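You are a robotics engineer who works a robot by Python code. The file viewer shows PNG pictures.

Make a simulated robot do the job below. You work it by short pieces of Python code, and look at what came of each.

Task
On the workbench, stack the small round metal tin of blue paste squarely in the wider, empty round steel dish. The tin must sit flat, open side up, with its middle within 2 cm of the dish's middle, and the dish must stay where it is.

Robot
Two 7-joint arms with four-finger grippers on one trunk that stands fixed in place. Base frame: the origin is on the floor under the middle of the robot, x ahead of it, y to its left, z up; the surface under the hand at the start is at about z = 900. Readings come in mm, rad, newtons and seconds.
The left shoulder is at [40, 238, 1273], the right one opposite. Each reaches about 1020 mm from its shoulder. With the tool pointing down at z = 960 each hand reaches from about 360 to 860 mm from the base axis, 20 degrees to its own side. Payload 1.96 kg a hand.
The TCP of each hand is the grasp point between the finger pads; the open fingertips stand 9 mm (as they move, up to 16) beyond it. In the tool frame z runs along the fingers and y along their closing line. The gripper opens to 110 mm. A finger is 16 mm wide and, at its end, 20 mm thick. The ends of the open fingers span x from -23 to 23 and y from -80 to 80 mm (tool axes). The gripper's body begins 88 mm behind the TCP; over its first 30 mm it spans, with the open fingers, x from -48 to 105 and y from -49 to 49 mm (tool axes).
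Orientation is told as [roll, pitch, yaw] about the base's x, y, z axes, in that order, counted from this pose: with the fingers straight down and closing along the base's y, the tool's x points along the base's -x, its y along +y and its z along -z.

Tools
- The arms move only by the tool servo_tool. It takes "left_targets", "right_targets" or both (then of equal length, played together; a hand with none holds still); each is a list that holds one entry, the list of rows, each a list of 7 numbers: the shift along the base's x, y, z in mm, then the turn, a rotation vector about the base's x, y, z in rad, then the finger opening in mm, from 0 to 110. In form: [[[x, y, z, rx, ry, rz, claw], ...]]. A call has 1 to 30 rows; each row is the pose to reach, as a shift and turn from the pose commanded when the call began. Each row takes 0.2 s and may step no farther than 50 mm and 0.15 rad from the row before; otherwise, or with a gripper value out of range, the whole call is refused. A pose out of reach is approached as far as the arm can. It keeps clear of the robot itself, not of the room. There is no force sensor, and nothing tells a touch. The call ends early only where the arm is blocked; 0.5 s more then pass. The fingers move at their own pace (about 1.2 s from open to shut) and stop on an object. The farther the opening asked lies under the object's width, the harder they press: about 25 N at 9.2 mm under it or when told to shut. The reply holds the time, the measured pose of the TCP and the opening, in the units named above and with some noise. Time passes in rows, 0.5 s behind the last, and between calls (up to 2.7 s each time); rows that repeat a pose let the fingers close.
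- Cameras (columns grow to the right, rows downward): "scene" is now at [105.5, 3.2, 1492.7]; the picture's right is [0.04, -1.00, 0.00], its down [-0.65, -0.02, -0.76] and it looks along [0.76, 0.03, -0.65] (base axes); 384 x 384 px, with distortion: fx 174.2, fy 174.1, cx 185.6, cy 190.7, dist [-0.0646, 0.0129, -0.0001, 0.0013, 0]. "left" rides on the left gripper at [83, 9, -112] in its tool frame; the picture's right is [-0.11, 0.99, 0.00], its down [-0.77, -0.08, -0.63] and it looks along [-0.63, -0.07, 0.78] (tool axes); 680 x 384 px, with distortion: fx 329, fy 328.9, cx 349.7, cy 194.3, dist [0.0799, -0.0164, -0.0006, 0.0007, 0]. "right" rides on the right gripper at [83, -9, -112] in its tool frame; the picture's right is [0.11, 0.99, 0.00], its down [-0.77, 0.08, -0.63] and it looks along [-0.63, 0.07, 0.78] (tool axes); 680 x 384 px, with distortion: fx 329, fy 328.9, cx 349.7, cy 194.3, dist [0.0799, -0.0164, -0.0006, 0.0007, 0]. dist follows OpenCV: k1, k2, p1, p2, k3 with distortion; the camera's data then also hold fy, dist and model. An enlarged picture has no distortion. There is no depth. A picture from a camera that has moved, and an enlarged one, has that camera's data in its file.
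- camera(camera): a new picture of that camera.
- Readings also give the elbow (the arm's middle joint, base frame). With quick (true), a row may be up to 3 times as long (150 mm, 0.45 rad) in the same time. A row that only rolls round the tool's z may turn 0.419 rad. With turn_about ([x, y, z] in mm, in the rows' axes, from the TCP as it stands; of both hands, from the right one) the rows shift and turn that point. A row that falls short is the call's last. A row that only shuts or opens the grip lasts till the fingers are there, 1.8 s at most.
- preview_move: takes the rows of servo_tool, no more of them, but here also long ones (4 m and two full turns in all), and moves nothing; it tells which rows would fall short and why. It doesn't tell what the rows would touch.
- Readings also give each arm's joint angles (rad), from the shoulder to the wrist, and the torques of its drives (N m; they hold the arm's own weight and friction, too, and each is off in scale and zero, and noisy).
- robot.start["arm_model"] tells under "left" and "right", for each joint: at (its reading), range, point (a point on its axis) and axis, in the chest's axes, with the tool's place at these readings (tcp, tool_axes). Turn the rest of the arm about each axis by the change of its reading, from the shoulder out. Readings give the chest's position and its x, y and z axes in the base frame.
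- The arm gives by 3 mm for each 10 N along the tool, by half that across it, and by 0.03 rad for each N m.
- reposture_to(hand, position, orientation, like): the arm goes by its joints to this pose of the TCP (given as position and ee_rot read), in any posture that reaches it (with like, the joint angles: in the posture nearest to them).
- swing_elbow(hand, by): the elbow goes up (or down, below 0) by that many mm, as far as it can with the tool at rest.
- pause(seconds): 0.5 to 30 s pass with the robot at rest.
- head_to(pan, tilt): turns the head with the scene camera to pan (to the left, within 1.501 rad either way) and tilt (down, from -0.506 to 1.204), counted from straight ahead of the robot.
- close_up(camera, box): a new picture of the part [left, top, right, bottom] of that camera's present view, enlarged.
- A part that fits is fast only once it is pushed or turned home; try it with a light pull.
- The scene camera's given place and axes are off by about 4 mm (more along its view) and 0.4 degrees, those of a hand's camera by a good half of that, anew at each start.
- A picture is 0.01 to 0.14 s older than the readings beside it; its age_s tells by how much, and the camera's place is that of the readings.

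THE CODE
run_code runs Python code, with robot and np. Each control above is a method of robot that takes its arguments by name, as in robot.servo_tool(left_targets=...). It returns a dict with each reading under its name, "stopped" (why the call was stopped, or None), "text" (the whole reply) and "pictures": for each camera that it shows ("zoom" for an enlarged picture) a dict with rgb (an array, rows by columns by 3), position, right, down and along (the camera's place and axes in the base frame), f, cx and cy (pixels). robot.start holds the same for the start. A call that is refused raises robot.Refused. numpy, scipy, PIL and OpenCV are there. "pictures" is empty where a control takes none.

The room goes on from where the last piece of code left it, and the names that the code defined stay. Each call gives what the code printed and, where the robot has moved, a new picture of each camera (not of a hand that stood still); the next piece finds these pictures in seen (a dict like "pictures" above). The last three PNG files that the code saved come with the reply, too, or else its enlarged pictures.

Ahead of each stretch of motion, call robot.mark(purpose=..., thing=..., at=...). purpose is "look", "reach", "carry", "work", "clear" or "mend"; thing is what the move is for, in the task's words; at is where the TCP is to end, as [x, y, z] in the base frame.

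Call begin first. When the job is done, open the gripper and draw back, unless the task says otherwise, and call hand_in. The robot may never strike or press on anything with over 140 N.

Request:
begin()

```text
The code runs in /workdir/runs/start0.
time: 0.0
left_position: [467.8, 243.7, 1151.2]
left_ee_rot: [-0.002, 0.0, 0.133]
left_opening: 109.9
left_joint angles: [1.778, 0.89, -1.529, 2.15, -2.037, 2.051, -2.424]
left_joint torques: [32.55, -4.96, 10.41, -1.25, 0.3, 0.17, -0.51]
left_elbow: [336.9, 562.4, 1339.0]
right_position: [429.3, -124.6, 1128.7]
right_ee_rot: [0.002, 0.001, 0.128]
right_opening: 109.9
right_joint angles: [1.592, 0.602, -1.335, 2.232, -2.168, 2.183, -2.388]
right_joint torques: [32.27, -0.65, 7.12, -3.81, 0.22, -0.08, -0.12]
right_elbow: [423.4, -463.7, 1289.1]
chest position: [-0.4, 0.5, 1273.9]
chest axes: [[1.0, 0.0, 0.0], [0.0, 1.0, 0.0], [0.0, 0.0, 1.0]]
head pan, tilt: [0.037, 0.71]
at 0 s; pictures: scene, right, left
```

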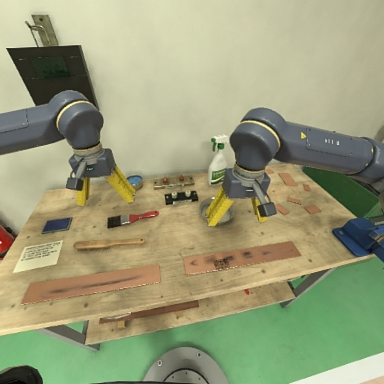

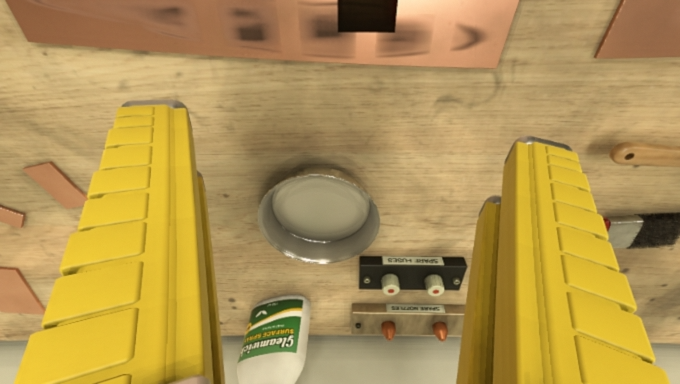

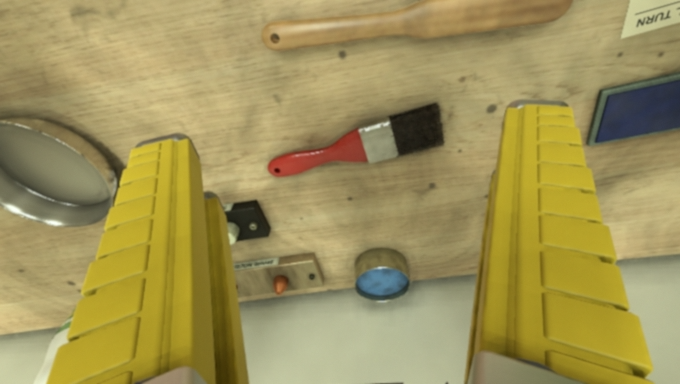

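```python
import json
print(robot.start.keys())
for k,v in robot.start['pictures'].items():
    print(k, {a:(b if a!='rgb' else b.shape) for a,b in v.items()})
print(json.dumps(robot.start['arm_model'],default=str))
from PIL import Image
z1=robot.close_up(camera='left',box=[330,225,440,325])
z2=robot.close_up(camera='right',box=[240,140,400,280])
z3=robot.close_up(camera='scene',box=[100,150,260,260])
for i,z in enumerate([z1,z2,z3]):
    print(z['text'])
    print({a:(b if a!='rgb' else b.shape) for a,b in z['pictures']['zoom'].items()})
    Image.fromarray(z['pictures']['zoom']['rgb']).save(f'z{i}.png')
```

```text
dict_keys(['stopped', 'text', 'time', 'left_position', 'left_ee_rot', 'left_opening', 'left_joint angles', 'left_joint torques', 'left_elbow', 'right_position', 'right_ee_rot', 'right_opening', 'right_joint angles', 'right_joint torques', 'right_elbow', 'chest position', 'chest axes', 'head pan, tilt', 'pictures', 'arm_model'])
scene {'position': array([ 105.5,    3.2, 1492.7]), 'right': array([ 0.0371, -0.9993,  0.    ]), 'down': array([-0.6514, -0.0242, -0.7584]), 'along': array([ 0.7578,  0.0282, -0.6518]), 'f': 174.2, 'cx': 185.6, 'cy': 190.7, 'fy': 174.1, 'dist': array([-0.0646,  0.0129, -0.0001,  0.0013,  0.    ]), 'model': 'radial', 'age_s': 0.03, 'rgb': (384, 384, 3)}
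right {'position': array([ 347.9, -143.6, 1241.8]), 'right': array([-2.332e-01,  9.724e-01,  9.000e-04]), 'down': array([0.7561, 0.1808, 0.629 ]), 'along': array([ 0.6115,  0.1473, -0.7774]), 'f': 329.0, 'cx': 349.7, 'cy': 194.3, 'fy': 328.9, 'dist': array([ 0.0799, -0.0164, -0.0006,  0.0007,  0.    ]), 'model': 'radial', 'age_s': 0.032, 'rgb': (384, 680, 3)}
left {'position': array([ 384. ,  243.7, 1263.2]), 'right': array([-0.0256,  0.9996, -0.001 ]), 'down': array([0.7771, 0.0206, 0.629 ]), 'along': array([ 0.6288,  0.0154, -0.7774]), 'f': 329.0, 'cx': 349.7, 'cy': 194.3, 'fy': 328.9, 'dist': array([ 0.0799, -0.0164, -0.0006,  0.0007,  0.    ]), 'model': 'radial', 'age_s': 0.024, 'rgb': (384, 680, 3)}
{"left": {"at": [1.77936, 0.88994, -1.52873, 2.15007, -2.03715, 2.05146, -2.42391], "range": [[-1.15192, 2.96706], [-0.40143, 2.56563], [-2.56563, 2.56563], [0.03491, 2.51327], [-2.86234, 2.86234], [-2.86234, 2.86234], [-3.00197, 3.00197]], "point": [[40.0, 161.1, 0.0], [40.0, 238.3, 0.0], [121.8, 341.5, 17.3], [337.4, 561.4, 64.3], [400.0, 466.9, 82.3], [468.0, 244.6, 105.1], [468.0, 244.5, 50.1]], "axis": [[0.0, -1.0, 0.0], [-0.207, 0.0, 0.9783], [-0.6158, -0.777, -0.1303], [0.2387, -0.0264, -0.9707], [-0.2912, 0.9517, -0.0975], [0.4779, 0.7229, 0.499], [0.0006, 0.0013, 1.0]], "slides": [false, false, false, false, false, false, false], "tcp": [467.9, 244.3, -122.8], "tool_axes": [[-0.9911, -0.133, 0.0007], [-0.133, 0.9911, -0.0012], [-0.0006, -0.0013, -1.0]]}, "right": {"at": [1.59209, 0.60214, -1.3357, 2.2321, -2.1684, 2.18323, -2.38831], "range": [[-1.15192, 2.96706], [-0.40143, 2.56563], [-2.56563, 2.56563], [0.03491, 2.51327], [-2.86234, 2.86234], [-2.86234, 2.86234], [-3.00197, 3.00197]], "point": [[40.0, -161.1, 0.0], [40.0, -238.3, 0.0], [149.4, -313.5, 2.3], [422.6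, -462.5, 15.8], [447.0, -353.2, 41.3], [429.4, -124.2, 83.9], [429.3, -124.2, 28.9]], "axis": [[0.0, -1.0, 0.0], [0.0212, 0.0, -0.9998], [0.8239, -0.5665, 0.0175], [-0.1526, -0.192, 0.9695], [-0.0752, 0.9804, 0.1823], [-0.6687, 0.5516, -0.4986], [-0.0012, 0.0014, -1.0]], "slides": [false, false, false, false, false, false, false], "tcp": [429.1, -123.9, -144.0], "tool_axes": [[-0.9918, -0.1276, 0.001], [-0.1276, 0.9918, 0.0016], [-0.0012, 0.0014, -1.0]]}}
3.90 times; it has an f, cx and cy of its own
{'position': array([ 384. ,  243.7, 1263.2]), 'right': array([-0.0256,  0.9996, -0.001 ]), 'down': array([0.7771, 0.0206, 0.629 ]), 'along': array([ 0.6288,  0.0154, -0.7774]), 'f': 1283.2, 'cx': 203.4, 'cy': -119.2, 'age_s': 0.024, 'rgb': (385, 680, 3)}
2.76 times; it has an f, cx and cy of its own
{'position': array([ 347.9, -143.6, 1241.8]), 'right': array([-2.332e-01,  9.724e-01,  9.000e-04]), 'down': array([0.7561, 0.1808, 0.629 ]), 'along': array([ 0.6115,  0.1473, -0.7774]), 'f': 908.4, 'cx': 420.9, 'cy': 149.5, 'age_s': 0.032, 'rgb': (385, 680, 3)}
2.34 times; it has an f, cx and cy of its own
{'position': array([ 105.5,    3.2, 1492.7]), 'right': array([ 0.0371, -0.9993,  0.    ]), 'down': array([-0.6514, -0.0242, -0.7584]), 'along': array([ 0.7578,  0.0282, -0.6518]), 'f': 408.2, 'cx': 206.2, 'cy': 157.1, 'age_s': 0.03, 'rgb': (384, 384, 3)}
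at 0 s; pictures: z0.png, z1.png, z2.png
```

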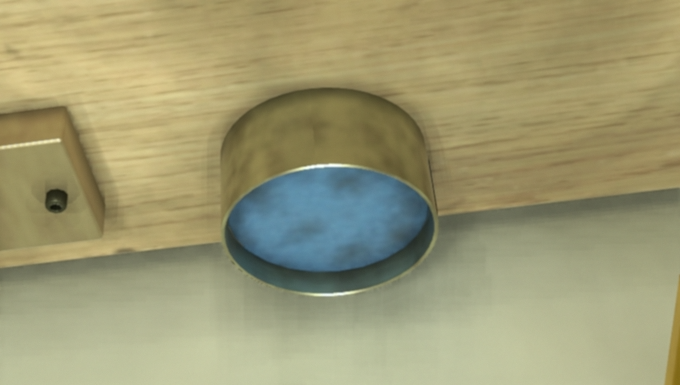

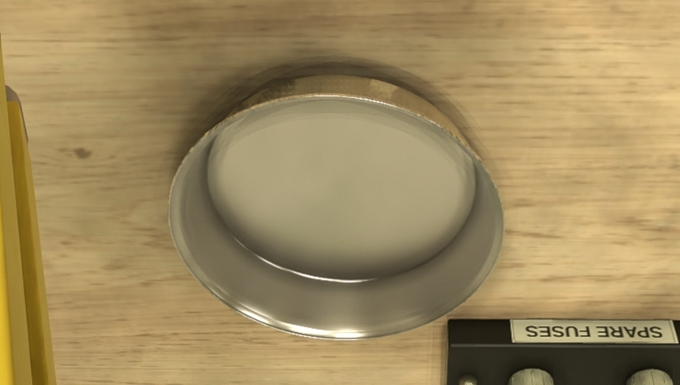

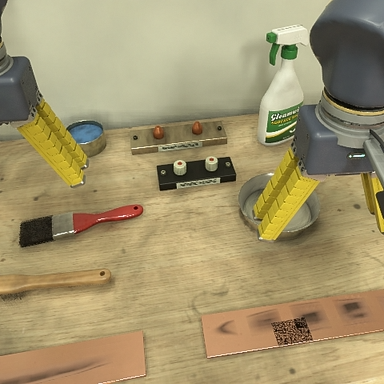

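```python
import cv2
def ray(p,u,v):
    if 'dist' in p and p.get('dist') is not None:
        K=np.array([[p['f'],0,p['cx']],[0,p.get('fy',p['f']),p['cy']],[0,0,1]])
        x,y=cv2.undistortPoints(np.array([[[u,v]]],float),K,np.array(p['dist']))[0,0]
    else:
        x,y=(u-p['cx'])/p['f'],(v-p['cy'])/p['f']
    d=p['right']*x+p['down']*y+p['along']
    return np.array(p['position'],float),d/np.linalg.norm(d)
def onz(p,u,v,z):
    o,d=ray(p,u,v); return o+d*(z-o[2])/d[2]
def proj(p,P):
    P=np.atleast_2d(P)-p['position']
    c=np.stack([P@p['right'],P@p['down'],P@p['along']],1)
    if 'dist' in p and p.get('dist') is not None:
        K=np.array([[p['f'],0,p['cx']],[0,p.get('fy',p['f']),p['cy']],[0,0,1]])
        return cv2.projectPoints(c,np.zeros(3),np.zeros(3),K,np.array(p['dist']))[0][:,0]
    return np.stack([p['cx']+p['f']*c[:,0]/c[:,2],p['cy']+p['f']*c[:,1]/c[:,2]],1)
def tri(rs):
    A=np.zeros((3,3));b=np.zeros(3)
    for o,d in rs:
        M=np.eye(3)-np.outer(d,d);A+=M;b+=M@o
    X=np.linalg.solve(A,b)
    return X,[round(float(np.linalg.norm(np.cross(X-o,d))),1) for o,d in rs]
ZL=z1['pictures']['zoom'];ZR=z2['pictures']['zoom'];ZS=z3['pictures']['zoom']
def cu(cam,box,name=None,scale=1):
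    z=robot.close_up(camera=cam,box=box)['pictures']['zoom']
    if name:
        im=Image.fromarray(z['rgb'])
        if scale!=1: im=im.resize((im.width*scale,im.height*scale),Image.LANCZOS)
        im.save(name)
    return z
ZS_t=cu('scene',[104,150,168,214],'a.png',2)
ZS_d=cu('scene',[186,180,250,244],'b.png',2)
ZL_d=cu('left',[0,100,200,240],'c.png')
for z in (ZS_t,ZS_d,ZL_d): print({a:b for a,b in z.items() if a in('f','cx','cy')})
```

```text
{'f': 1020.5, 'cx': 487.0, 'cy': 243.7}
{'f': 1031.8, 'cx': -2.3, 'cy': 63.6}
{'f': 922.1, 'cx': 944.9, 'cy': 258.7}
at 0 s; pictures: a.png, b.png, c.png
```

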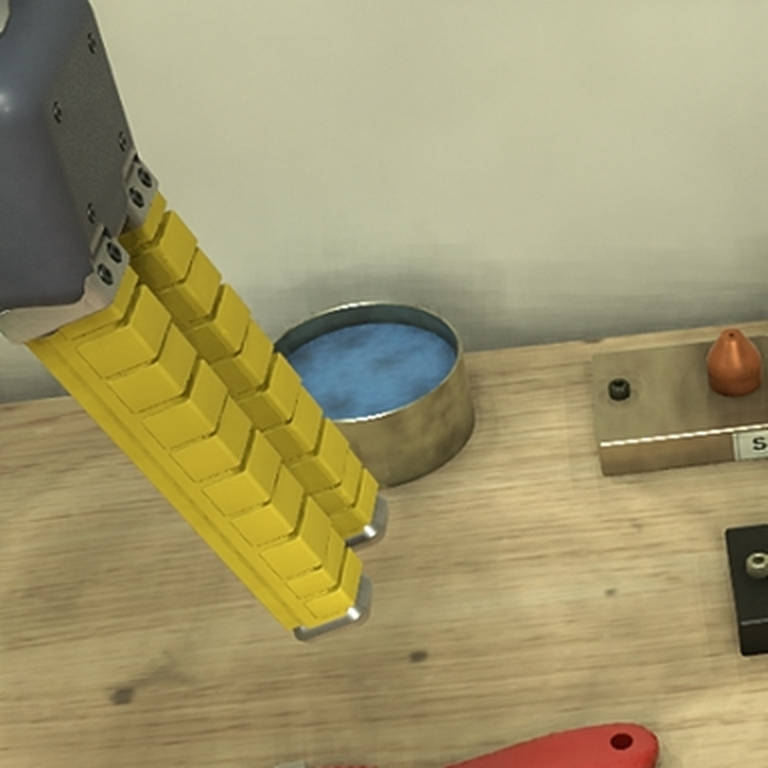

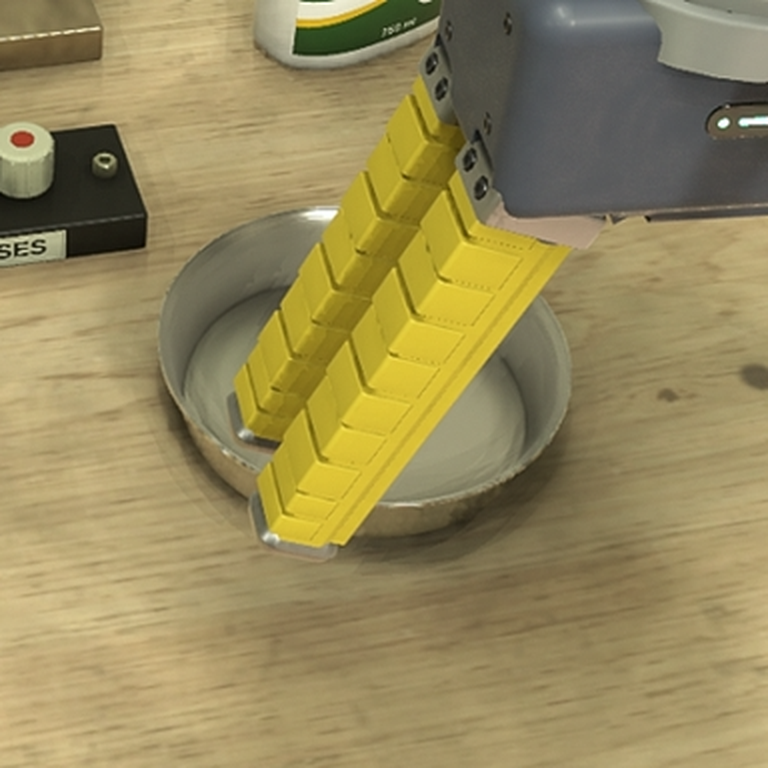

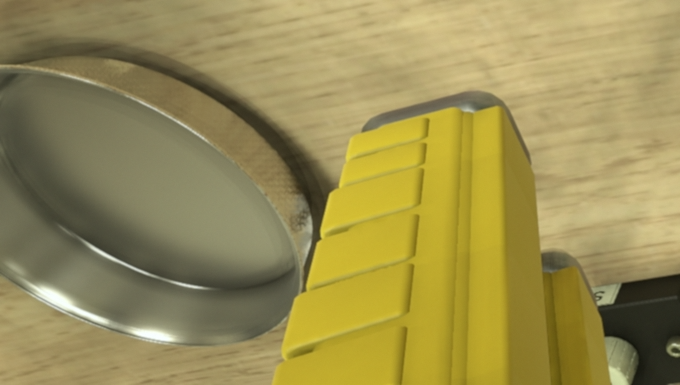

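```python
from scipy.optimize import least_squares
def fitc(obs,x0,fixz=None):
    def res(x):
        r=[]
        for p,pts in obs:
            for u,v in pts:
                P=onz(p,u,v,x[2] if fixz is None else fixz); r.append(np.hypot(*(P[:2]-x[:2]))-x[3])
        return r
    s=least_squares(res,x0); return s.x.round(1),np.round(s.fun,1)
h=lambda L:[((u-.5)/2,(v-.5)/2) for u,v in L]
tinL=[(222,230),(330,164),(438,222),(325,295),(260,181),(400,179),(250,274),(400,275)]
tinS=h([(370,303),(464,350),(400,410),(350,420),(285,336),(440,385),(430,311)])
dR=[(169,215),(503,220),(330,95),(340,339),(220,125),(450,130),(220,300),(450,312)]
dS=h([(159,335),(571,380),(310,208),(420,503),(520,465),(200,248),(200,425),(545,300)])
dL=[(15,67),(100,87),(200,140),(280,218),(300,270),(270,325),(190,346),(100,329),(0,275)]
print('tin',fitc([(ZL,tinL),(ZS_t,tinS)],[800,280,930,40]))
print('dish',fitc([(ZR,dR),(ZS_d,dS),(ZL_d,dL)],[650,-80,930,70]))
print('dish RL',fitc([(ZR,dR),(ZL_d,dL)],[650,-80,930,70]))
for z in (925,935,945):
    print(z,fitc([(ZL,tinL)],[800,280,930,40],z)[0],fitc([(ZS_t,tinS)],[800,280,930,40],z)[0])
    print(z,fitc([(ZR,dR)],[800,280,930,40],z)[0],fitc([(ZS_d,dS)],[800,280,930,40],z)[0],fitc([(ZL_d,dL)],[800,280,930,40],z)[0])
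S=robot.start['pictures']
print('wood handle hole',tri([ray(S['left'],274,37),ray(S['right'],629,155),ray(ZS,102,274)]))
print('brush hole',tri([ray(S['left'],277,170),ray(ZS_t,310.5,370.5)]))
print('knot',tri([ray(S['left'],463,80),ray(ZS_t,60.5,347)]), tri([ray(S['left'],432,186),ray(ZS_t,60.5,347)]))
print('screw',tri([ray(ZL,56,204),ray(ZS_t,309,193)]))
A=cu('left',[250,120,450,240],'a.png');B=cu('right',[420,0,680,200],'b.png');C=cu('scene',[110,185,190,265],'c.png',2)
```

```text
tin (array([834.9, 307.1, 935.9,  44.6]), array([-0.3, -2.4,  1.6,  4.4, -1.7, -1.9,  1.3,  3.1, -3.8,  0.3,  2.6,
        2.7, -2.6,  0.2, -3.5]))
dish (array([ 633.5, -112.1,  943.2,   74.8]), array([ 2.3, -1.5, -3.1,  5.9, -1.3, -2.4,  5.4,  3.7,  0.4, -0.5, -5.8,
        3.8,  1.6, -2.1,  2.2, -3. ,  0.9,  0.1, -0.7,  0.3,  0.4, -2.3,
       -1.4, -0.6, -2.2]))
dish RL (array([ 635.1, -112.1,  943.1,   74.9]), array([ 1.9, -1.1, -1.7,  4.3, -0.6, -1.2,  4. ,  2.7,  2.3,  1.3,  0. ,
        0.2, -0.3, -3.7, -3.1, -2. , -2.9]))
925 [853.1 310.2 958.2  46.7] [845.9 312.3 937.3  44.7]
925 [ 655.8 -110.8  937.3   80.7] [ 646.3 -114.9  969.3   76.4] [427820.4 678967.     930.  802258.5]
935 [839.2 308.3 920.4  45.3] [832.9 306.9 930.   43.9]
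935 [ 646.1 -111.9  948.8   78.1] [ 636.7 -112.8  619.    75.1] [382351.  606617.3    930.  716802.4]
945 [825.3 306.3 934.9  43.9] [819.9 301.5 949.7  43.1]
945 [ 636.4 -112.9  930.1   75.6] [ 627.2 -110.7  891.1   73.7] [185232.8 293295.9    930.  346627.7]
wood handle hole (array([464.7504899 , 178.49385197, 941.67963381]), [0.8, 2.1, 2.6])
brush hole (array([627.56864631, 156.7453337 , 913.61735904]), [1.3, 1.3])
knot (array([ 448.20704114,  265.00464023, 1114.83412545]), [31.9, 31.9]) (array([661.83109123, 366.39770937, 895.37239087]), [1.5, 1.5])
screw (array([833.39035988, 192.24593319, 924.72535102]), [1.9, 1.9])
at 0 s; pictures: a.png, b.png, c.png
```

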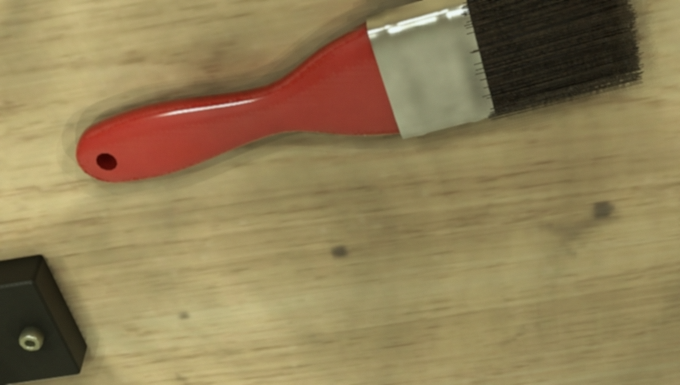

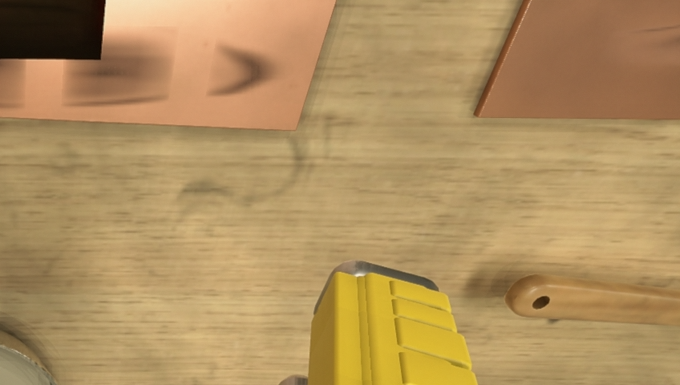

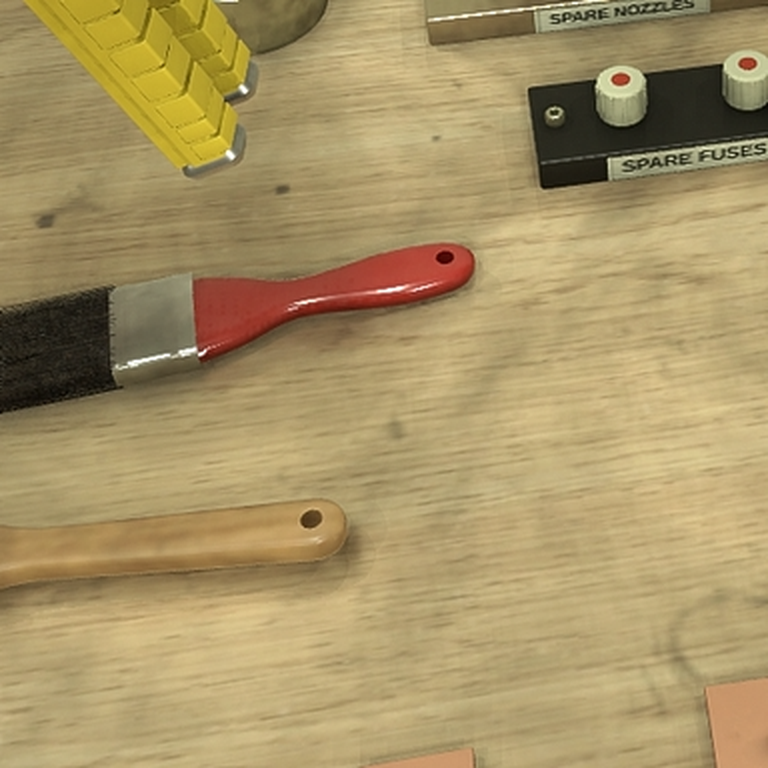

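```python
from scipy.spatial.transform import Rotation as R
def adj(p,e):
    q=dict(p);M=R.from_rotvec(e[3:]).as_matrix()
    q['position']=p['position']+e[:3]
    for k in('right','down','along'): q[k]=M@p[k]
    return q
hh=lambda u,v:((u-.5)/2,(v-.5)/2)
# points: (obs list, on table?)
PT=[([('l',A,(106,161)),('s',C,hh(445,257))],None),
    ([('l',A,(339,252)),('s',C,hh(282,189))],0),
    ([('l',A,(602,209)),('s',C,hh(45,220))],0),
    ([('l',A,(184,315)),('s',C,hh(436,138))],0),
    ([('l',A,(30,342)),('s',C,hh(555,113)),('r',S['right'],(457,282))],None),
    ([('l',S['left'],(274,37.5)),('s',C,hh(311,518)),('r',B,(541,302))],None),
    ([('r',B,(297,129)),('s',C,hh(706,687))],2),
    ([('r',B,(479,117)),('s',C,hh(472,749))],2),
    ([('l',ZL,(56,206)),('s',ZS_t,hh(619,385))],None),
    ([('l',ZL,(104,200)),('s',ZS_t,hh(603,474))],0),
    ([('r',ZR,(447,320)),('s',ZS_d,hh(145,247))],0),
   ]
tinBaseL=[(330,88),(270,101),(385,101),(235,127),(415,125)]
def full(x,out=False):
    E={'l':x[0:6],'r':x[6:12],'s':x[12:18]};zt=x[18];tin=x[19:23];dish=x[23:27];r=[]
    for k,sg in(('l',.6),('r',.6),('s',1)):
        r+=list(E[k][:3]/(3*sg))+list(E[k][3:]/(0.005*sg))
    X=x[27:].reshape(-1,3)
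    for (obs,t),P in zip(PT,X):
        for k,p,uv in obs:
            o,d=ray(adj(p,E[k]),*uv); r+=list(np.cross(P-o,d)/0.8)
        if t is not None: r.append((P[2]-zt-t)/1.)
    for c,obs in((tin,[('l',ZL,tinL),('s',ZS_t,tinS)]),(dish,[('r',ZR,dR),('s',ZS_d,dS),('l',ZL_d,dL)])):
        for k,p,pts in obs:
            for uv in pts:
                P=onz(adj(p,E[k]),*uv,c[2]); r.append((np.hypot(*(P[:2]-c[:2]))-c[3])/1.)
    for uv in tinBaseL:
        P=onz(adj(ZL,E['l']),*uv,zt); r.append((np.hypot(*(P[:2]-tin[:2]))-tin[3])/1.5)
    return np.array(r)
x0=np.r_[np.zeros(18),900,835,307,936,45,635,-112,943,75,np.concatenate([tri([ray(p,*uv) for k,p,uv in o])[0] for o,t in PT])]
s=least_squares(full,x0,x_scale='jac',loss='soft_l1')
np.set_printoptions(suppress=True,linewidth=150)
print(s.x[:18].reshape(3,6).round(4));print('table',s.x[18],'tin',s.x[19:23],'dish',s.x[23:27]);print(s.x[27:].reshape(-1,3).round(1));print(s.fun.round(1))
cov=np.linalg.inv(s.jac.T@s.jac);print(np.sqrt(np.diag(cov))[18:27].round(1))
zt=s.x[18]
for uv in [(0,267),(220,243),(440,216),(679,187)]: print('back edge',onz(adj(ZL,s.x[:6]),*uv,zt))
A2=cu('scene',[0,0,200,200],'a.png',2); B2=cu('left',[200,200,480,384],'b.png')
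```

```text
[[ 0.0087 -0.7427  2.1663 -0.0027 -0.0006 -0.0031]
 [ 0.3001  1.2041 -1.6931  0.0003  0.0022  0.0017]
 [-0.8823 -0.9126 -0.4242 -0.0004 -0.0076  0.0006]]
table 907.41607398167 tin [827.51193088 303.39776288 946.13267275  43.9972413 ] dish [ 630.24921938 -111.60333716  948.61918689   73.90432273]
[[626.1 154.9 920.9]
 [681.5 248.5 907.5]
 [655.1 360.  907.6]
 [721.6 177.5 907.4]
 [716.1 112.9 932.4]
 [465.  176.5 946.2]
 [421.   21.9 909.6]
 [394.1 106.8 909.4]
 [831.  189.9 932.6]
 [846.6 207.6 907.2]
 [722.5 -36.3 907.3]]
[  0.   -0.4   1.2  -0.9  -0.2  -1.    0.2   0.7  -0.9   0.1   0.7   0.6  -0.3  -0.3  -0.1  -0.1  -1.5   0.1  -0.   -0.1  -0.    0.    0.1   0.
  -0.2  -0.3  -0.2   0.1   0.3   0.2   0.1  -0.4  -0.1  -0.4   0.4  -0.    0.4   0.2   0.   -0.    0.   -0.    0.   -0.   -0.    0.1   0.    0.1
  -0.2   0.1  -0.3   0.2  -0.1   0.1  -0.3  -0.1  -0.    0.4  -0.1   0.2  -0.3   0.1   0.    0.2   0.2   0.2  -0.1  -0.3  -0.1   0.2   0.2  -0.2
  -0.1  -0.2   0.2  -0.    0.    0.    0.1  -0.    0.   -0.1  -0.    0.  -10.1   1.  -10.4  37.8   0.   -0.2  -0.1  -0.6  -0.2   0.2   0.7   0.1
  -0.1  -0.    0.4   0.7   0.6   0.6  -0.3  -0.9  -0.3   0.5   0.9   0.   -0.4  -1.   -1.2   0.    0.1  -0.7   0.2   0.1   0.1   0.7   0.1   0.2
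   0.1  -0.1  -0.1   0.2  -0.7   1.   -0.5   0.2   0.6  -0.2  -0.9   0.3   0.7  -1.7  -0.3   0.8  -0.9   0.6  -0.1   0.   -0.5  -0.1]
[3.8 4.7 3.  3.7 0.5 3.  2.1 3.7 0.6]
back edge [912.46542168 156.91047207 907.41607398]
back edge [890.54851901 260.81276952 907.41607398]
back edge [867.29574382 360.19194558 907.41607398]
back edge [843.43220556 463.23898702 907.41607398]
at 0 s; pictures: a.png, b.png
```

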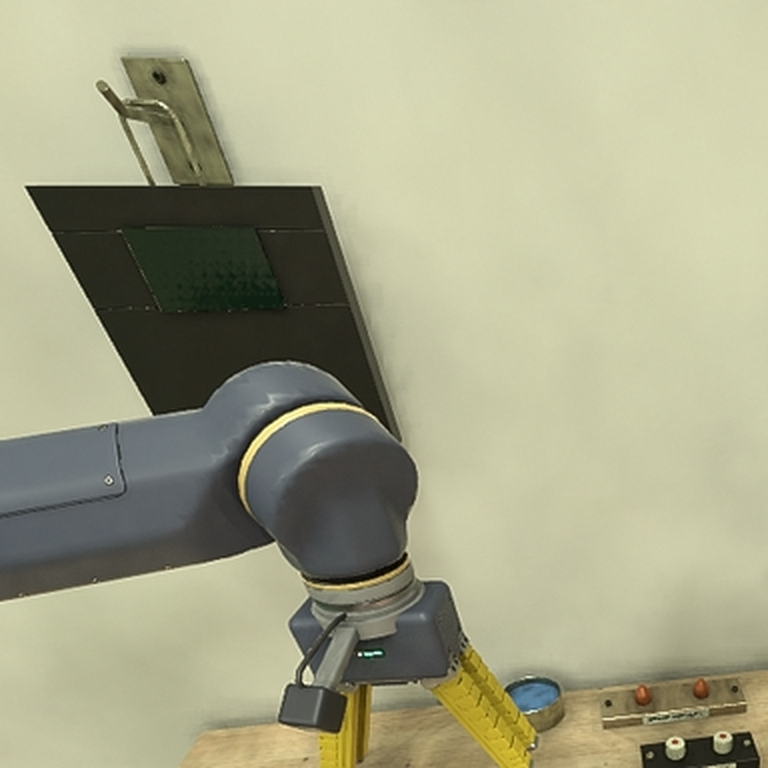

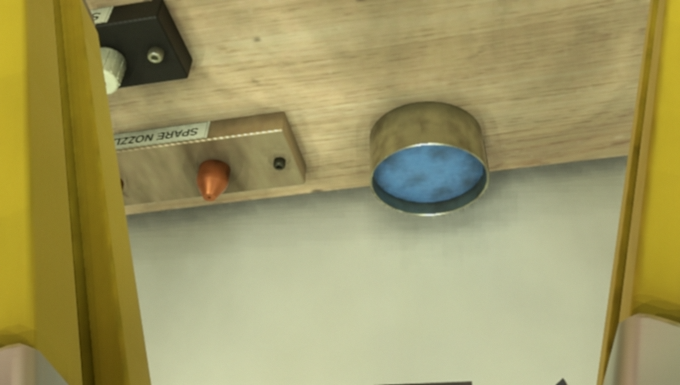

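```python
PT=PT[:-1]
x0=np.r_[s.x[:27],s.x[27:-3]]
s=least_squares(full,x0,x_scale='jac',loss='soft_l1')
print(s.x[:18].reshape(3,6).round(4));print('table',s.x[18],'tin',s.x[19:23],'dish',s.x[23:27])
R0=np.diag([-1.,1,-1])
def Rt(rpy): return R.from_euler('xyz',rpy).as_matrix()@R0
def totool(P,pos,rpy): return (np.asarray(P)-pos)@Rt(rpy)
st=robot.start
def onx(p,uv,pos,rpy,x):
    o,d=ray(p,*uv);o=totool(o,pos,rpy);d=d@Rt(rpy);return o+d*(x-o[0])/d[0]
for uv in [(190,108),(197,200),(203,290),(210,375),(122,108),(100,172),(62,265),(20,350),(515,142),(503,170),(497,280),(492,380),(572,150),(600,225),(650,345)]:
    print(uv,onx(S['right'],uv,np.array(st['right_position']),st['right_ee_rot'],23).round(1))
def rowfor(hand,pos,rpy,claw,cur):
    p0=np.array(cur[hand+'_position']);r0=R.from_euler('xyz',cur[hand+'_ee_rot'])
    return list(np.array(pos)-p0)+list((R.from_euler('xyz',rpy)*r0.inv()).as_rotvec())+[claw]
for pitch in (0,-0.1,-0.2,-0.3):
  for yaw in (0.13,):
    r=robot.preview_move(left_targets=[[rowfor('left',[800,303,1020],[0,pitch,yaw],110,st),rowfor('left',[828,303,935],[0,pitch,yaw],110,st)]])
    print(pitch,yaw,r['text'])
cu('right',[80,80,260,240],'a.png');cu('scene',[60,130,160,230],'b.png',2);cu('scene',[190,150,290,250],'c.png',2)
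```

```text
[[ 0.0263 -0.6787  1.9718 -0.0028 -0.0005 -0.0029]
 [ 0.1815  1.2144 -1.7066  0.0003  0.0021  0.0015]
 [-0.5854 -1.0997 -0.2536 -0.0001 -0.007   0.0008]]
table 907.4112792296958 tin [827.21627661 303.46444278 946.09180796  43.96901246] dish [ 630.35129666 -111.57304986  948.41058132   73.93045156]
(190, 108) [ 23.  -62.1   5. ]
(197, 200) [ 23.  -42.1 -46. ]
(203, 290) [ 23.  -31.5 -72.8]
(210, 375) [ 23.  -24.8 -88.5]
(122, 108) [ 23.  -82.5  -0.8]
(100, 172) [ 23.  -69.6 -37.8]
(62, 265) [ 23.  -59.7 -68.5]
(20, 350) [ 23.  -55.1 -85.1]
(515, 142) [23.  63.9  3.4]
(503, 170) [ 23.   51.4 -17.8]
(497, 280) [ 23.   32.5 -65.2]
(492, 380) [ 23.   23.5 -87. ]
(572, 150) [23.  85.1  0.7]
(600, 225) [ 23.   70.  -42.6]
(650, 345) [ 23.   58.3 -77.9]
0 0.13 left hand would fall short: row 1, 2 (row 1: joint 7 at its end (1 is at the shoulder); short by 48.0 mm and 0.0 rad; no clear posture reaches the last pose from here; it does with the tool turned by [0.419, -0.314, 0.0] rad about the base axes)
-0.1 0.13 left hand would fall short: row 1, 2 (row 1: joint 7 at its end (1 is at the shoulder); short by 9.0 mm and 0.0 rad; another posture of the arm reaches the last pose)
-0.2 0.13 every row is in reach
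-0.3 0.13 every row is in reach
at 0 s; pictures: scene, a.png, b.png, c.png
```

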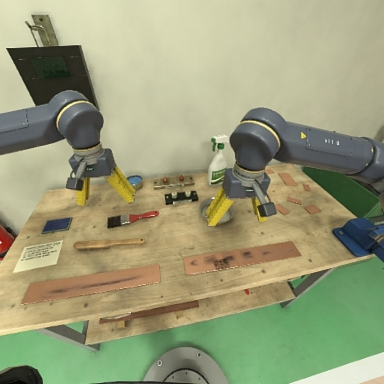

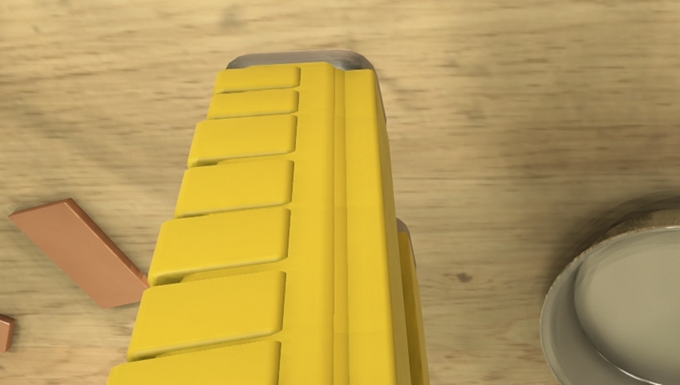

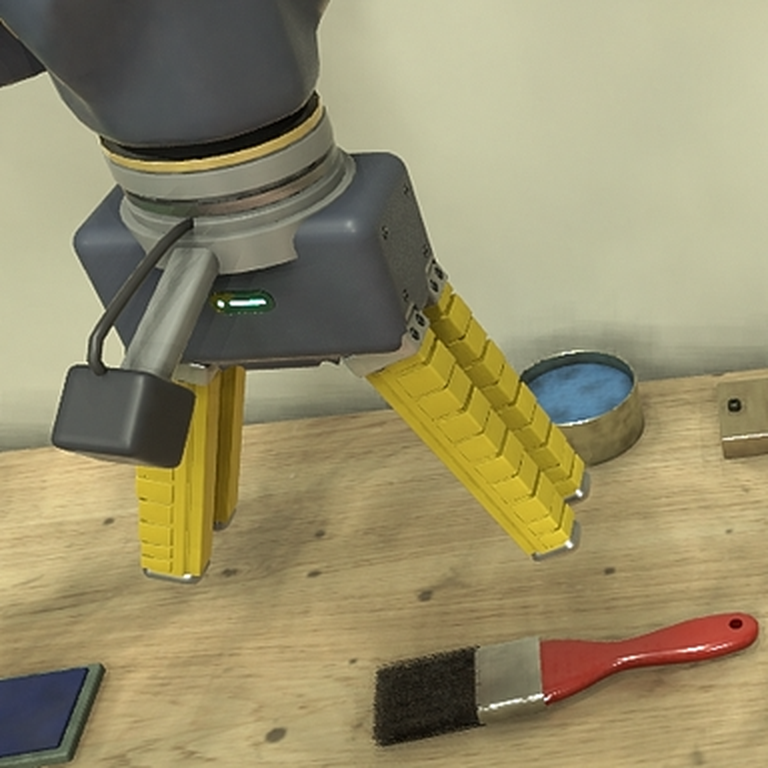

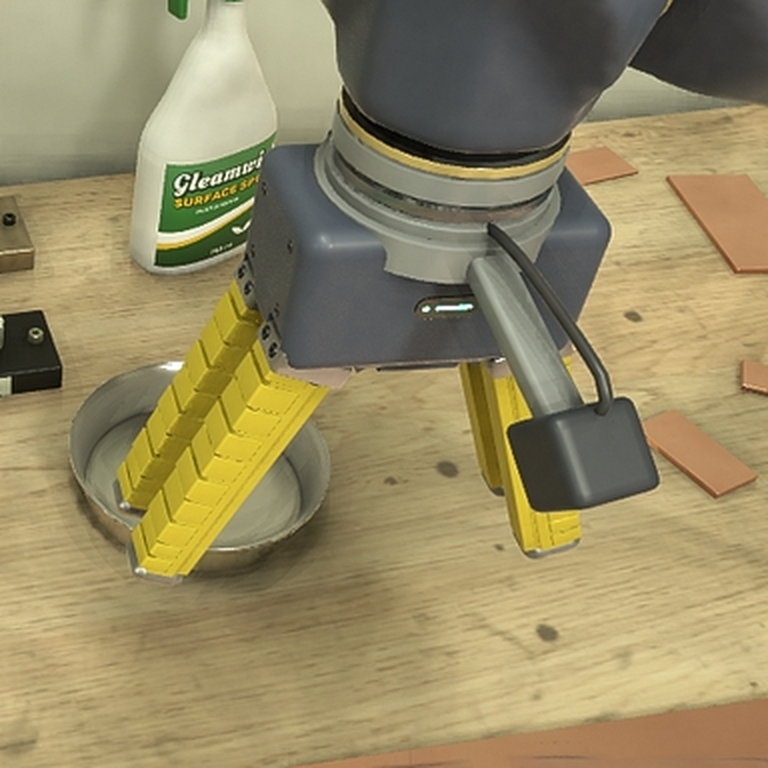

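```python
E={'l':s.x[0:6],'r':s.x[6:12],'s':s.x[12:18]}
print('dish inner bottom',fitc([(adj(ZR,E['r']),[(208,175),(240,240),(290,271),(350,281),(420,263),(462,225),(476,185)]),(adj(ZL_d,E['l']),[(0,150),(60,228),(130,268),(210,288),(270,284)])],[630,-111,910,63]))
for uv in [(330,75),(260,88),(410,90)]:
    P=onz(adj(ZR,E['r']),*uv,907.4);print('outer base r',np.hypot(P[0]-630.3,P[1]+111.6).round(1))
for pitch in (-0.1,-0.13,-0.16,-0.2):
  for yaw in (0.0,0.23,0.4):
    rows=[rowfor('left',[790,295,1010],[0,pitch,yaw],110,st),rowfor('left',[827,303,945],[0,pitch,yaw],110,st),rowfor('left',[810,295,1010],[0,pitch,yaw],90,st)]
    r=robot.preview_move(left_targets=[rows])
    print(pitch,yaw,r['text'])
for yaw2 in (0.23,0,-0.2,-0.4,-0.6):
    pitch=-0.18;yaw=0.23
    rows=[rowfor('left',[790,295,1010],[0,pitch,yaw],110,st),rowfor('left',[827,303,945],[0,pitch,yaw],110,st),rowfor('left',[810,295,1010],[0,pitch,yaw],90,st),rowfor('left',[630,-112,1010],[0,pitch,yaw2],90,st),rowfor('left',[630,-112,945],[0,pitch,yaw2],90,st),rowfor('left',[630,-112,1040],[0,pitch,yaw2],90,st)]
    r=robot.preview_move(left_targets=[rows]);print('place',yaw2,r['text'])
print(r.keys())
```

```text
dish inner bottom (array([ 630.9, -111.8,  919.4,   62.4]), array([-0.2, -0.6,  0.4,  0.5, -0.6, -0.7,  0.6, -0.2,  0.9, -0.2, -1. ,  1. ]))
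outer base r 55.8
outer base r 60.0
outer base r 57.3
-0.1 0.0 left hand would fall short: row 1, 2, 3 (row 1: joint 7 at its end (1 is at the shoulder); short by 29.0 mm and 0.017 rad; another posture of the arm reaches the last pose)
-0.1 0.23 left hand would fall short: row 2 (row 2: joint 7 at its end (1 is at the shoulder); short by 19.0 mm and 0.0 rad; another posture of the arm reaches the last pose)
-0.1 0.4 every row is in reach
-0.13 0.0 left hand would fall short: row 1, 2, 3 (row 1: joint 7 at its end (1 is at the shoulder); short by 16.0 mm and 0.0 rad; another posture of the arm reaches the last pose)
-0.13 0.23 every row is in reach
-0.13 0.4 every row is in reach
-0.16 0.0 left hand would fall short: row 2, 3 (row 2: joint 7 at its end (1 is at the shoulder); short by 75.0 mm and 0.0 rad; another posture of the arm reaches the last pose)
-0.16 0.23 every row is in reach
-0.16 0.4 every row is in reach
-0.2 0.0 left hand would fall short: row 2, 3 (row 2: joint 7 at its end (1 is at the shoulder); short by 45.0 mm and 0.0 rad; another posture of the arm reaches the last pose)
-0.2 0.23 every row is in reach
-0.2 0.4 every row is in reach
place 0.23 every row is in reach
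place 0 every row is in reach
place -0.2 every row is in reach
place -0.4 every row is in reach
place -0.6 every row is in reach
dict_keys(['stopped', 'text', 'every row is in reach', 'pictures'])
at 0 s; pictures: scene
```

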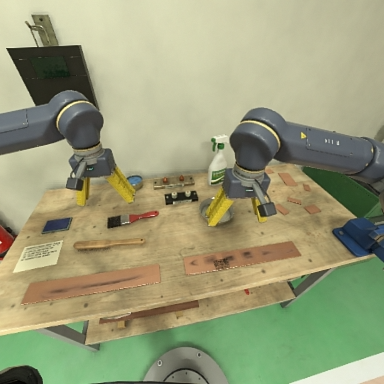

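```python
from scipy.interpolate import CubicSpline
cmd={'pos':np.array(st['left_position'],float),'rot':R.from_euler('xyz',st['left_ee_rot'])}
def ease(n):
    t=np.arange(1,n+1)/n
    return 0.5*t+0.5*(3*t**2-2*t**3) if n<5 else (1-np.cos(np.pi*t))/2*0.8+0.2*t
def mkrows(pts,rpy,claw,n,ctrl=None):
    # Bezier through control points pts (last = goal), from the commanded pose
    P=[cmd['pos']]+[np.array(p,float) for p in pts]
    def bez(t):
        Q=list(P)
        while len(Q)>1: Q=[(1-t)*a+t*b for a,b in zip(Q[:-1],Q[1:])]
        return Q[0]
    T=np.linspace(0,1,400);C=np.array([bez(t) for t in T]);L=np.r_[0,np.cumsum(np.linalg.norm(np.diff(C,axis=0),axis=1))]
    rv=(R.from_euler('xyz',rpy)*cmd['rot'].inv()).as_rotvec()
    rows=[]
    for e in ease(n):
        p=np.array([np.interp(e*L[-1],L,C[:,i]) for i in range(3)])
        rows.append([float(x) for x in np.r_[p-cmd['pos'],rv*e,claw]])
    return rows
def play(rows):
    r=robot.servo_tool(left_targets=[rows])
    cmd['pos']=cmd['pos']+np.array(rows[-1][:3]);cmd['rot']=R.from_rotvec(rows[-1][3:6])*cmd['rot']
    print(r['text']);print('cmd',cmd['pos'].round(1),cmd['rot'].as_euler('xyz').round(3));return r
G=[0,-0.15,0.29]
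rows=mkrows([[760,287,1060],[812,299,996]],G,110,13)
print(np.linalg.norm(np.diff(np.vstack([np.zeros(3),np.array(rows)[:,:3]]),axis=0),axis=1).round(0))
pv=robot.preview_move(left_targets=[rows+[rowfor('left',[830,304,945],G,110,st)]]);print(pv['text'])
if 'every row is in reach' in pv['text']:
    robot.mark(purpose='reach',thing='small round metal tin of blue paste',at=[812,299,996])
    r1=play(rows)
```

```text
[10. 19. 27. 34. 39. 42. 43. 42. 39. 34. 27. 19. 10.]
every row is in reach
time: 3.1
left_position: [811.6, 300.4, 997.2]
left_ee_rot: [0.005, -0.147, 0.289]
left_opening: 109.9
left_joint angles: [1.527, 0.442, -1.646, 0.857, -2.129, 1.634, -2.911]
left_joint torques: [49.7, -0.56, 7.94, -0.01, 0.12, -0.14, -0.43]
left_elbow: [454.3, 399.7, 1252.9]
right_position: [429.3, -124.5, 1128.7]
right_ee_rot: [0.002, 0.001, 0.128]
right_opening: 109.9
right_joint angles: [1.592, 0.602, -1.335, 2.232, -2.168, 2.183, -2.388]
right_joint torques: [31.94, -0.37, 7.75, -3.58, 0.21, -0.04, -0.08]
right_elbow: [423.4, -463.7, 1289.1]
left joints allow a turn about the tool's z of: [0.0, -6.109]
chest position: [-0.4, 0.6, 1273.9]
chest axes: [[1.0, 0.0001, 0.0], [-0.0001, 1.0, -0.0001], [0.0, 0.0001, 1.0]]
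head pan, tilt: [0.037, 0.71]
cmd [812. 299. 996.] [ 0.   -0.15  0.29]
at 3 s; pictures: scene, left
```

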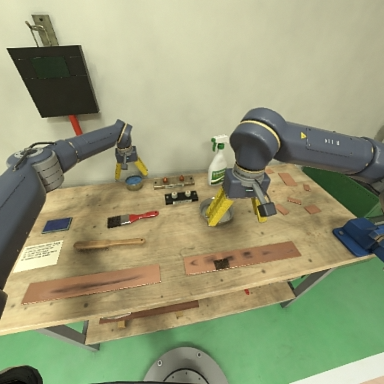

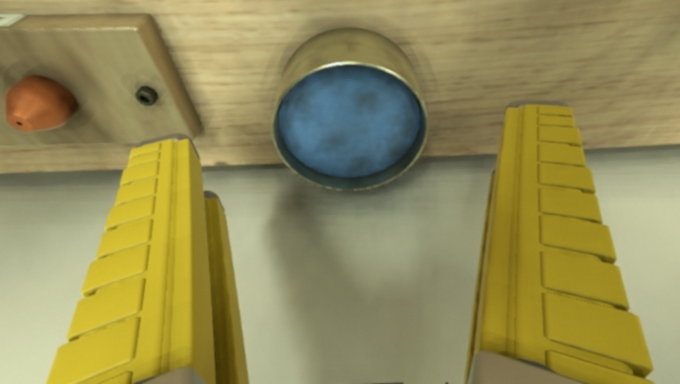

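```python
ZL2=cu('left',[200,10,500,200],'a.png',2)
ZS2=cu('scene',[104,140,168,204],'b.png',2)
print({a:b for a,b in ZL2.items() if a!='rgb'})
L2=seen['left']
for P in ([827.2,303.5,946.1],):
    t=np.linspace(0,2*np.pi,9)[:-1]
    print(proj(adj(ZL2,E['l']),np.array(P)+44*np.c_[np.cos(t),np.sin(t),0*t])*2)
```

```text
{'position': array([ 715.2,  281.3, 1094.8]), 'right': array([-0.1836,  0.9828,  0.019 ]), 'down': array([0.6666, 0.1102, 0.7372]), 'along': array([ 0.7225,  0.1479, -0.6754]), 'f': 681.4, 'cx': 339.7, 'cy': 372.9, 'age_s': 0.025}
[[628.57474905 717.05056922]
 [838.04858179 683.40791713]
 [984.68989562 539.88219719]
 [971.77111737 330.29895007]
 [748.15608784 186.88546611]
 [463.98100469 248.08573817]
 [349.98608708 451.74123432]
 [436.3787975  634.81919903]]
at 3 s; pictures: a.png, b.png
```

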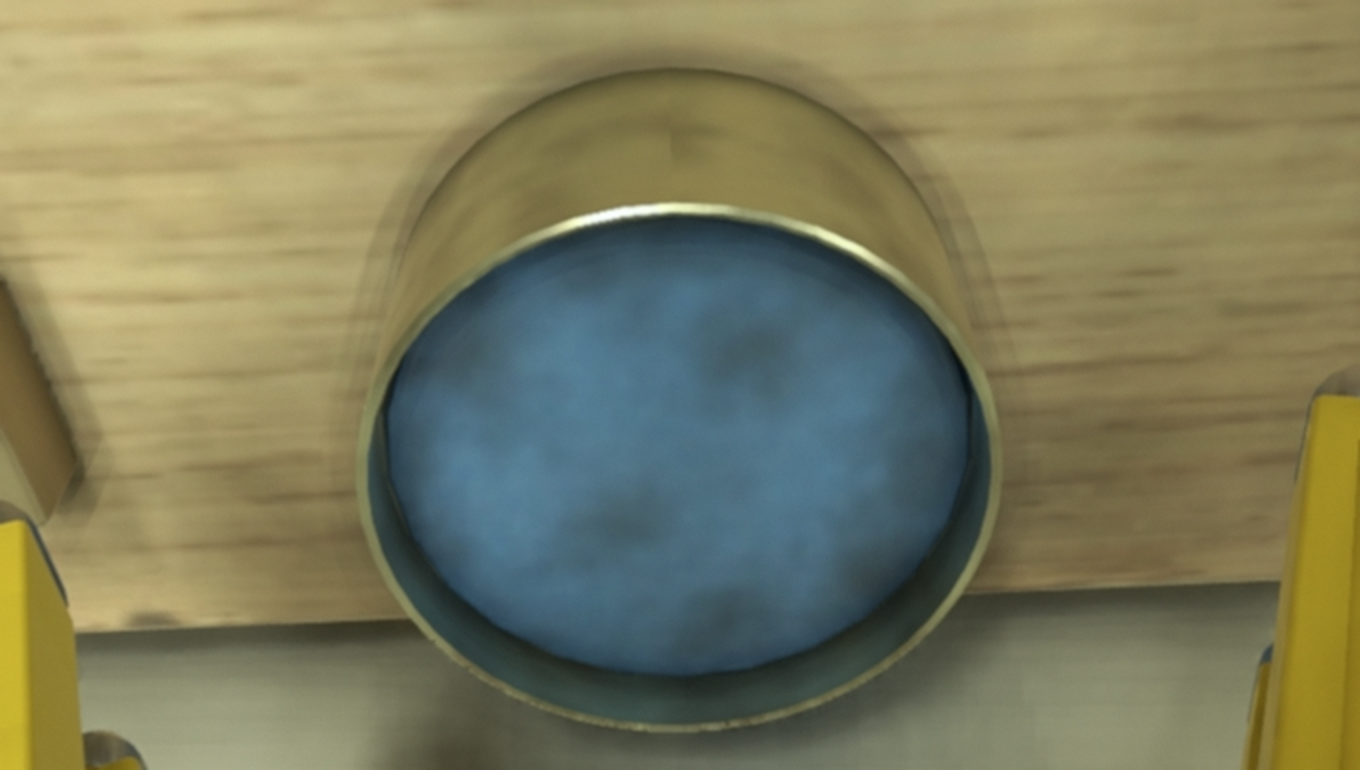

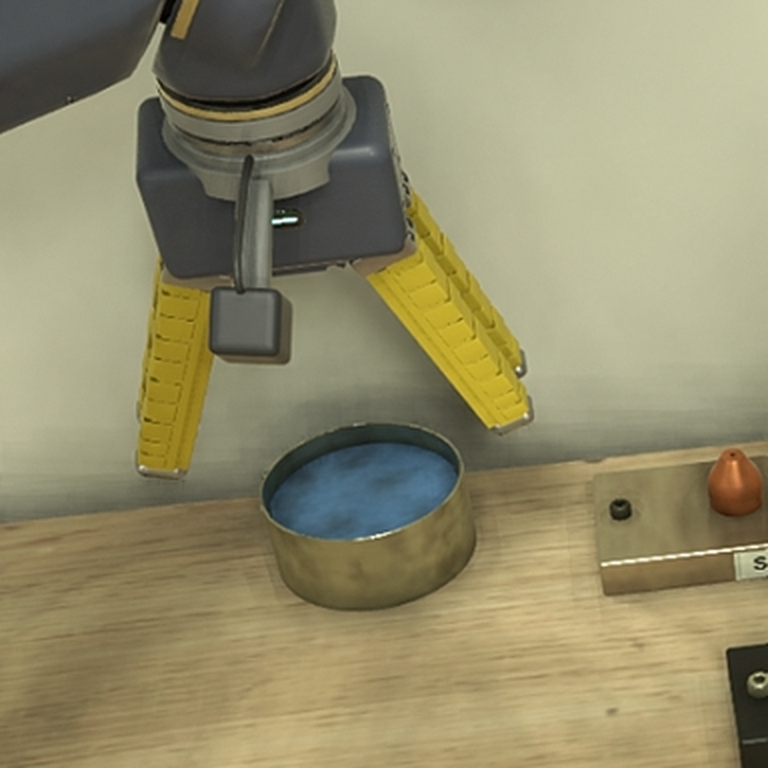

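```python
tinL2=h([(362,470),(680,208),(995,455),(680,727),(430,317),(530,243),(830,240),(940,320),(415,615),(520,697),(850,687),(955,598)])
baseL2=h([(680,68),(560,93),(800,94),(460,162),(900,168)])
tinS2=h([(263,497),(370,424),(463,470),(350,540),(300,443),(430,432),(290,530),(420,523)])
baseS2=h([(360,608),(300,596),(440,584)])
def adjc(p,e,n=None):  # error fixed in the camera's own axes (+ optional per-picture pose noise)
    M=np.c_[p['right'],p['down'],p['along']]
    ee=np.r_[M@e[:3],M@e[3:]]
    return adj(p,ee if n is None else ee+n)
PT2=PT+[([('l2',L2,(147,97)),('l',ZL,(56,208)),('s',ZS2,hh(620,505))],None),
        ([('l2',L2,(20,123)),('s',ZS2,hh(733,453))],None),
        ([('l2',L2,(203,133)),('l',ZL,(103,236))],0)][:2]
def cams(x):
    return {'l':lambda p:adjc(p,x[0:6],x[27:33]),'l2':lambda p:adjc(p,x[0:6],x[33:39]),'r':lambda p:adjc(p,x[6:12]),'s':lambda p:adjc(p,x[12:18])}
def full2(x):
    c=cams(x);zt=x[18];tin=x[19:23];dish=x[23:27];r=[]
    for i,sg in((0,.55),(6,.6),(12,1)):
        r+=list(x[i:i+3]/(2.5*sg))+list(x[i+3:i+6]/(0.0045*sg))
    for i in (27,33): r+=list(x[i:i+3]/0.5)+list(x[i+3:i+6]/0.0015)
    X=x[39:].reshape(-1,3)
    for (obs,t),P in zip(PT2,X):
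        for k,p,uv in obs:
            o,d=ray(c[k](p),*uv); r+=list(np.cross(P-o,d)/0.8)
        if t is not None: r.append((P[2]-zt-t)/1.)
    for cc,z,dr,obs in((tin,tin[2],0,[('l',ZL,tinL,.7),('s',ZS_t,tinS,1),('s',ZS2,tinS2,1),('l2',ZL2,tinL2,.4)]),(dish,dish[2],0,[('r',ZR,dR,1),('s',ZS_d,dS,1),('l',ZL_d,dL,1)]),(tin,zt,0,[('l',ZL,tinBaseL,1.5),('l2',ZL2,baseL2,1),('s',ZS2,baseS2,1.5)])):
        for k,p,pts,sg in obs:
            q=c[k](p)
            for uv in pts:
                P=onz(q,*uv,z); r.append((np.hypot(*(P[:2]-cc[:2]))-cc[3]-dr)/sg)
    return np.array(r)
x0=np.r_[np.zeros(18),s.x[18:27],np.zeros(12),np.concatenate([tri([ray(p,*uv) for k,p,uv in o])[0] for o,t in PT2])]
s2=least_squares(full2,x0,x_scale='jac',loss='soft_l1')
print(s2.x[:18].reshape(3,6).round(4));print('table',s2.x[18],'tin',s2.x[19:23],'dish',s2.x[23:27]);print(s2.fun.round(1))
cov=np.linalg.inv(s2.jac.T@s2.jac);print(np.sqrt(np.diag(cov))[18:27].round(1))
print('left only',fitc([(ZL,tinL),(ZL2,tinL2)],[827,303,946,44]))
for z in (942,946,950): print(z,fitc([(ZL2,tinL2)],[827,303,946,44],z))
c=cams(s2.x)
for uv in [(0,174),(260,165),(450,157),(679,146)]: print('back edge',onz(c['l2'](L2),*uv,s2.x[18]).round(0))
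pos=np.array(r1['left_position']);rpy=r1['left_ee_rot']
for uv in [(188,141),(131,150),(507,108),(572,108)]:
    print(uv,onx(L2,uv,pos,rpy,23).round(1),onx(c['l2'](L2),uv,pos,rpy,23).round(1))
```

```text
[[ 0.1025  1.5162 -0.8708 -0.0004 -0.0017 -0.0002]
 [ 0.1957 -0.791   2.5793  0.002   0.0007 -0.0009]
 [ 0.6941  0.8046 -1.5886  0.0074  0.0002 -0.0007]]
table 903.1690424954443 tin [832.81010384 306.03405143 942.22996881  44.36951901] dish [ 633.25451033 -112.47528451  945.40884288   74.46241134]
[  0.1   1.1  -0.6  -0.1  -0.7  -0.1   0.1  -0.5   1.7   0.8   0.2  -0.3   0.3   0.3  -0.6   1.6   0.   -0.2   0.2   0.1   0.1  -0.   -0.   -0.4
  -0.1  -0.1   0.2  -0.3  -0.1   0.2  -0.   -0.1  -0.    0.    0.1   0.   -0.3  -0.3  -0.2   0.2   0.2   0.3   0.1  -0.4   0.1  -0.3   0.5  -0.2
   0.3   0.2  -0.1  -0.   -0.1   0.1  -0.    0.1   0.1   0.1   0.1   0.1  -0.2   0.2  -0.2   0.2  -0.2   0.   -0.4   0.1  -0.1   0.6  -0.1   0.4
  -0.4   0.   -0.1   0.3   0.3   0.2  -0.3  -0.5  -0.2   0.3   0.4  -0.1  -0.   -0.3   0.1  -0.1   0.2   0.    0.   -0.    0.   -0.   -0.    0.
 -10.2   1.  -10.5  38.2   0.   -0.2   0.7   0.8   0.1  -0.3  -1.1  -0.2  -0.1   0.   -0.1   0.3   0.4  -0.1  -0.   -0.6  -0.2   0.    0.6   1.2
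   1.1   0.9  -0.4  -1.2  -0.2   0.3   1.    0.2  -0.3  -1.2  -1.   -0.   -0.5  -0.4  -0.1  -0.1   1.1  -1.   -0.4   1.1  -0.1   0.6  -1.1  -0.7
  -1.2  -0.2  -0.3  -0.7  -0.1   1.1   0.3   0.3   0.3  -0.7   0.2   0.2   0.1   0.7   0.4   0.2   0.1  -0.1  -0.3   0.4  -0.7   0.9  -0.4  -0.
   0.5  -0.3  -1.    0.2   0.6  -1.7  -0.3   0.7  -1.1   0.7   0.    0.1  -0.4  -0.    0.9   0.7   0.8   0.6   0.6  -0.4   0.5  -0.9]
[2.  2.  1.4 1.9 0.3 2.1 1.5 2.4 0.4]
left only (array([833.4, 306.9, 939.2,  44.7]), array([-0.5,  0.1,  1. ,  0.8,  0.2, -0.4, -1.2,  0.2,  0.3,  0.4, -0.7, -0.4, -0.1,  0.3, -0.1, -0.4,  0.2,  0.5, -0.1, -0.2]))
942 (array([ 831.3,  306. , 2239.3,   43.8]), array([-0. ,  0.4, -0.3, -0.3, -0.3,  0.1,  0. , -0.1, -0.1,  0.4,  0.2,  0.2]))
946 (array([ 828.2,  305.4, 2239.3,   42.7]), array([-0. ,  0.4, -0.3, -0.3, -0.3,  0.1,  0. , -0.1, -0.1,  0.3,  0.1,  0.2]))
950 (array([825.2, 304.7, 948.5,  41.5]), array([-0. ,  0.4, -0.3, -0.3, -0.3,  0.1,  0. , -0.1, -0.1,  0.3,  0.1,  0.2]))
back edge [944.  59. 903.]
back edge [901. 248. 903.]
back edge [868. 392. 903.]
back edge [832. 550. 903.]
(188, 141) [ 23.  -60.3   3.8] [ 23.  -59.9   0.8]
(131, 150) [ 23.  -80.9   0.2] [ 23.  -80.3  -2.7]
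(507, 108) [23.  61.5  5.6] [23.  60.8  2.7]
(572, 108) [23.  80.9  0.2] [23.  79.9 -2.6]
at 3 s; pictures: none, as the robot has not moved
```

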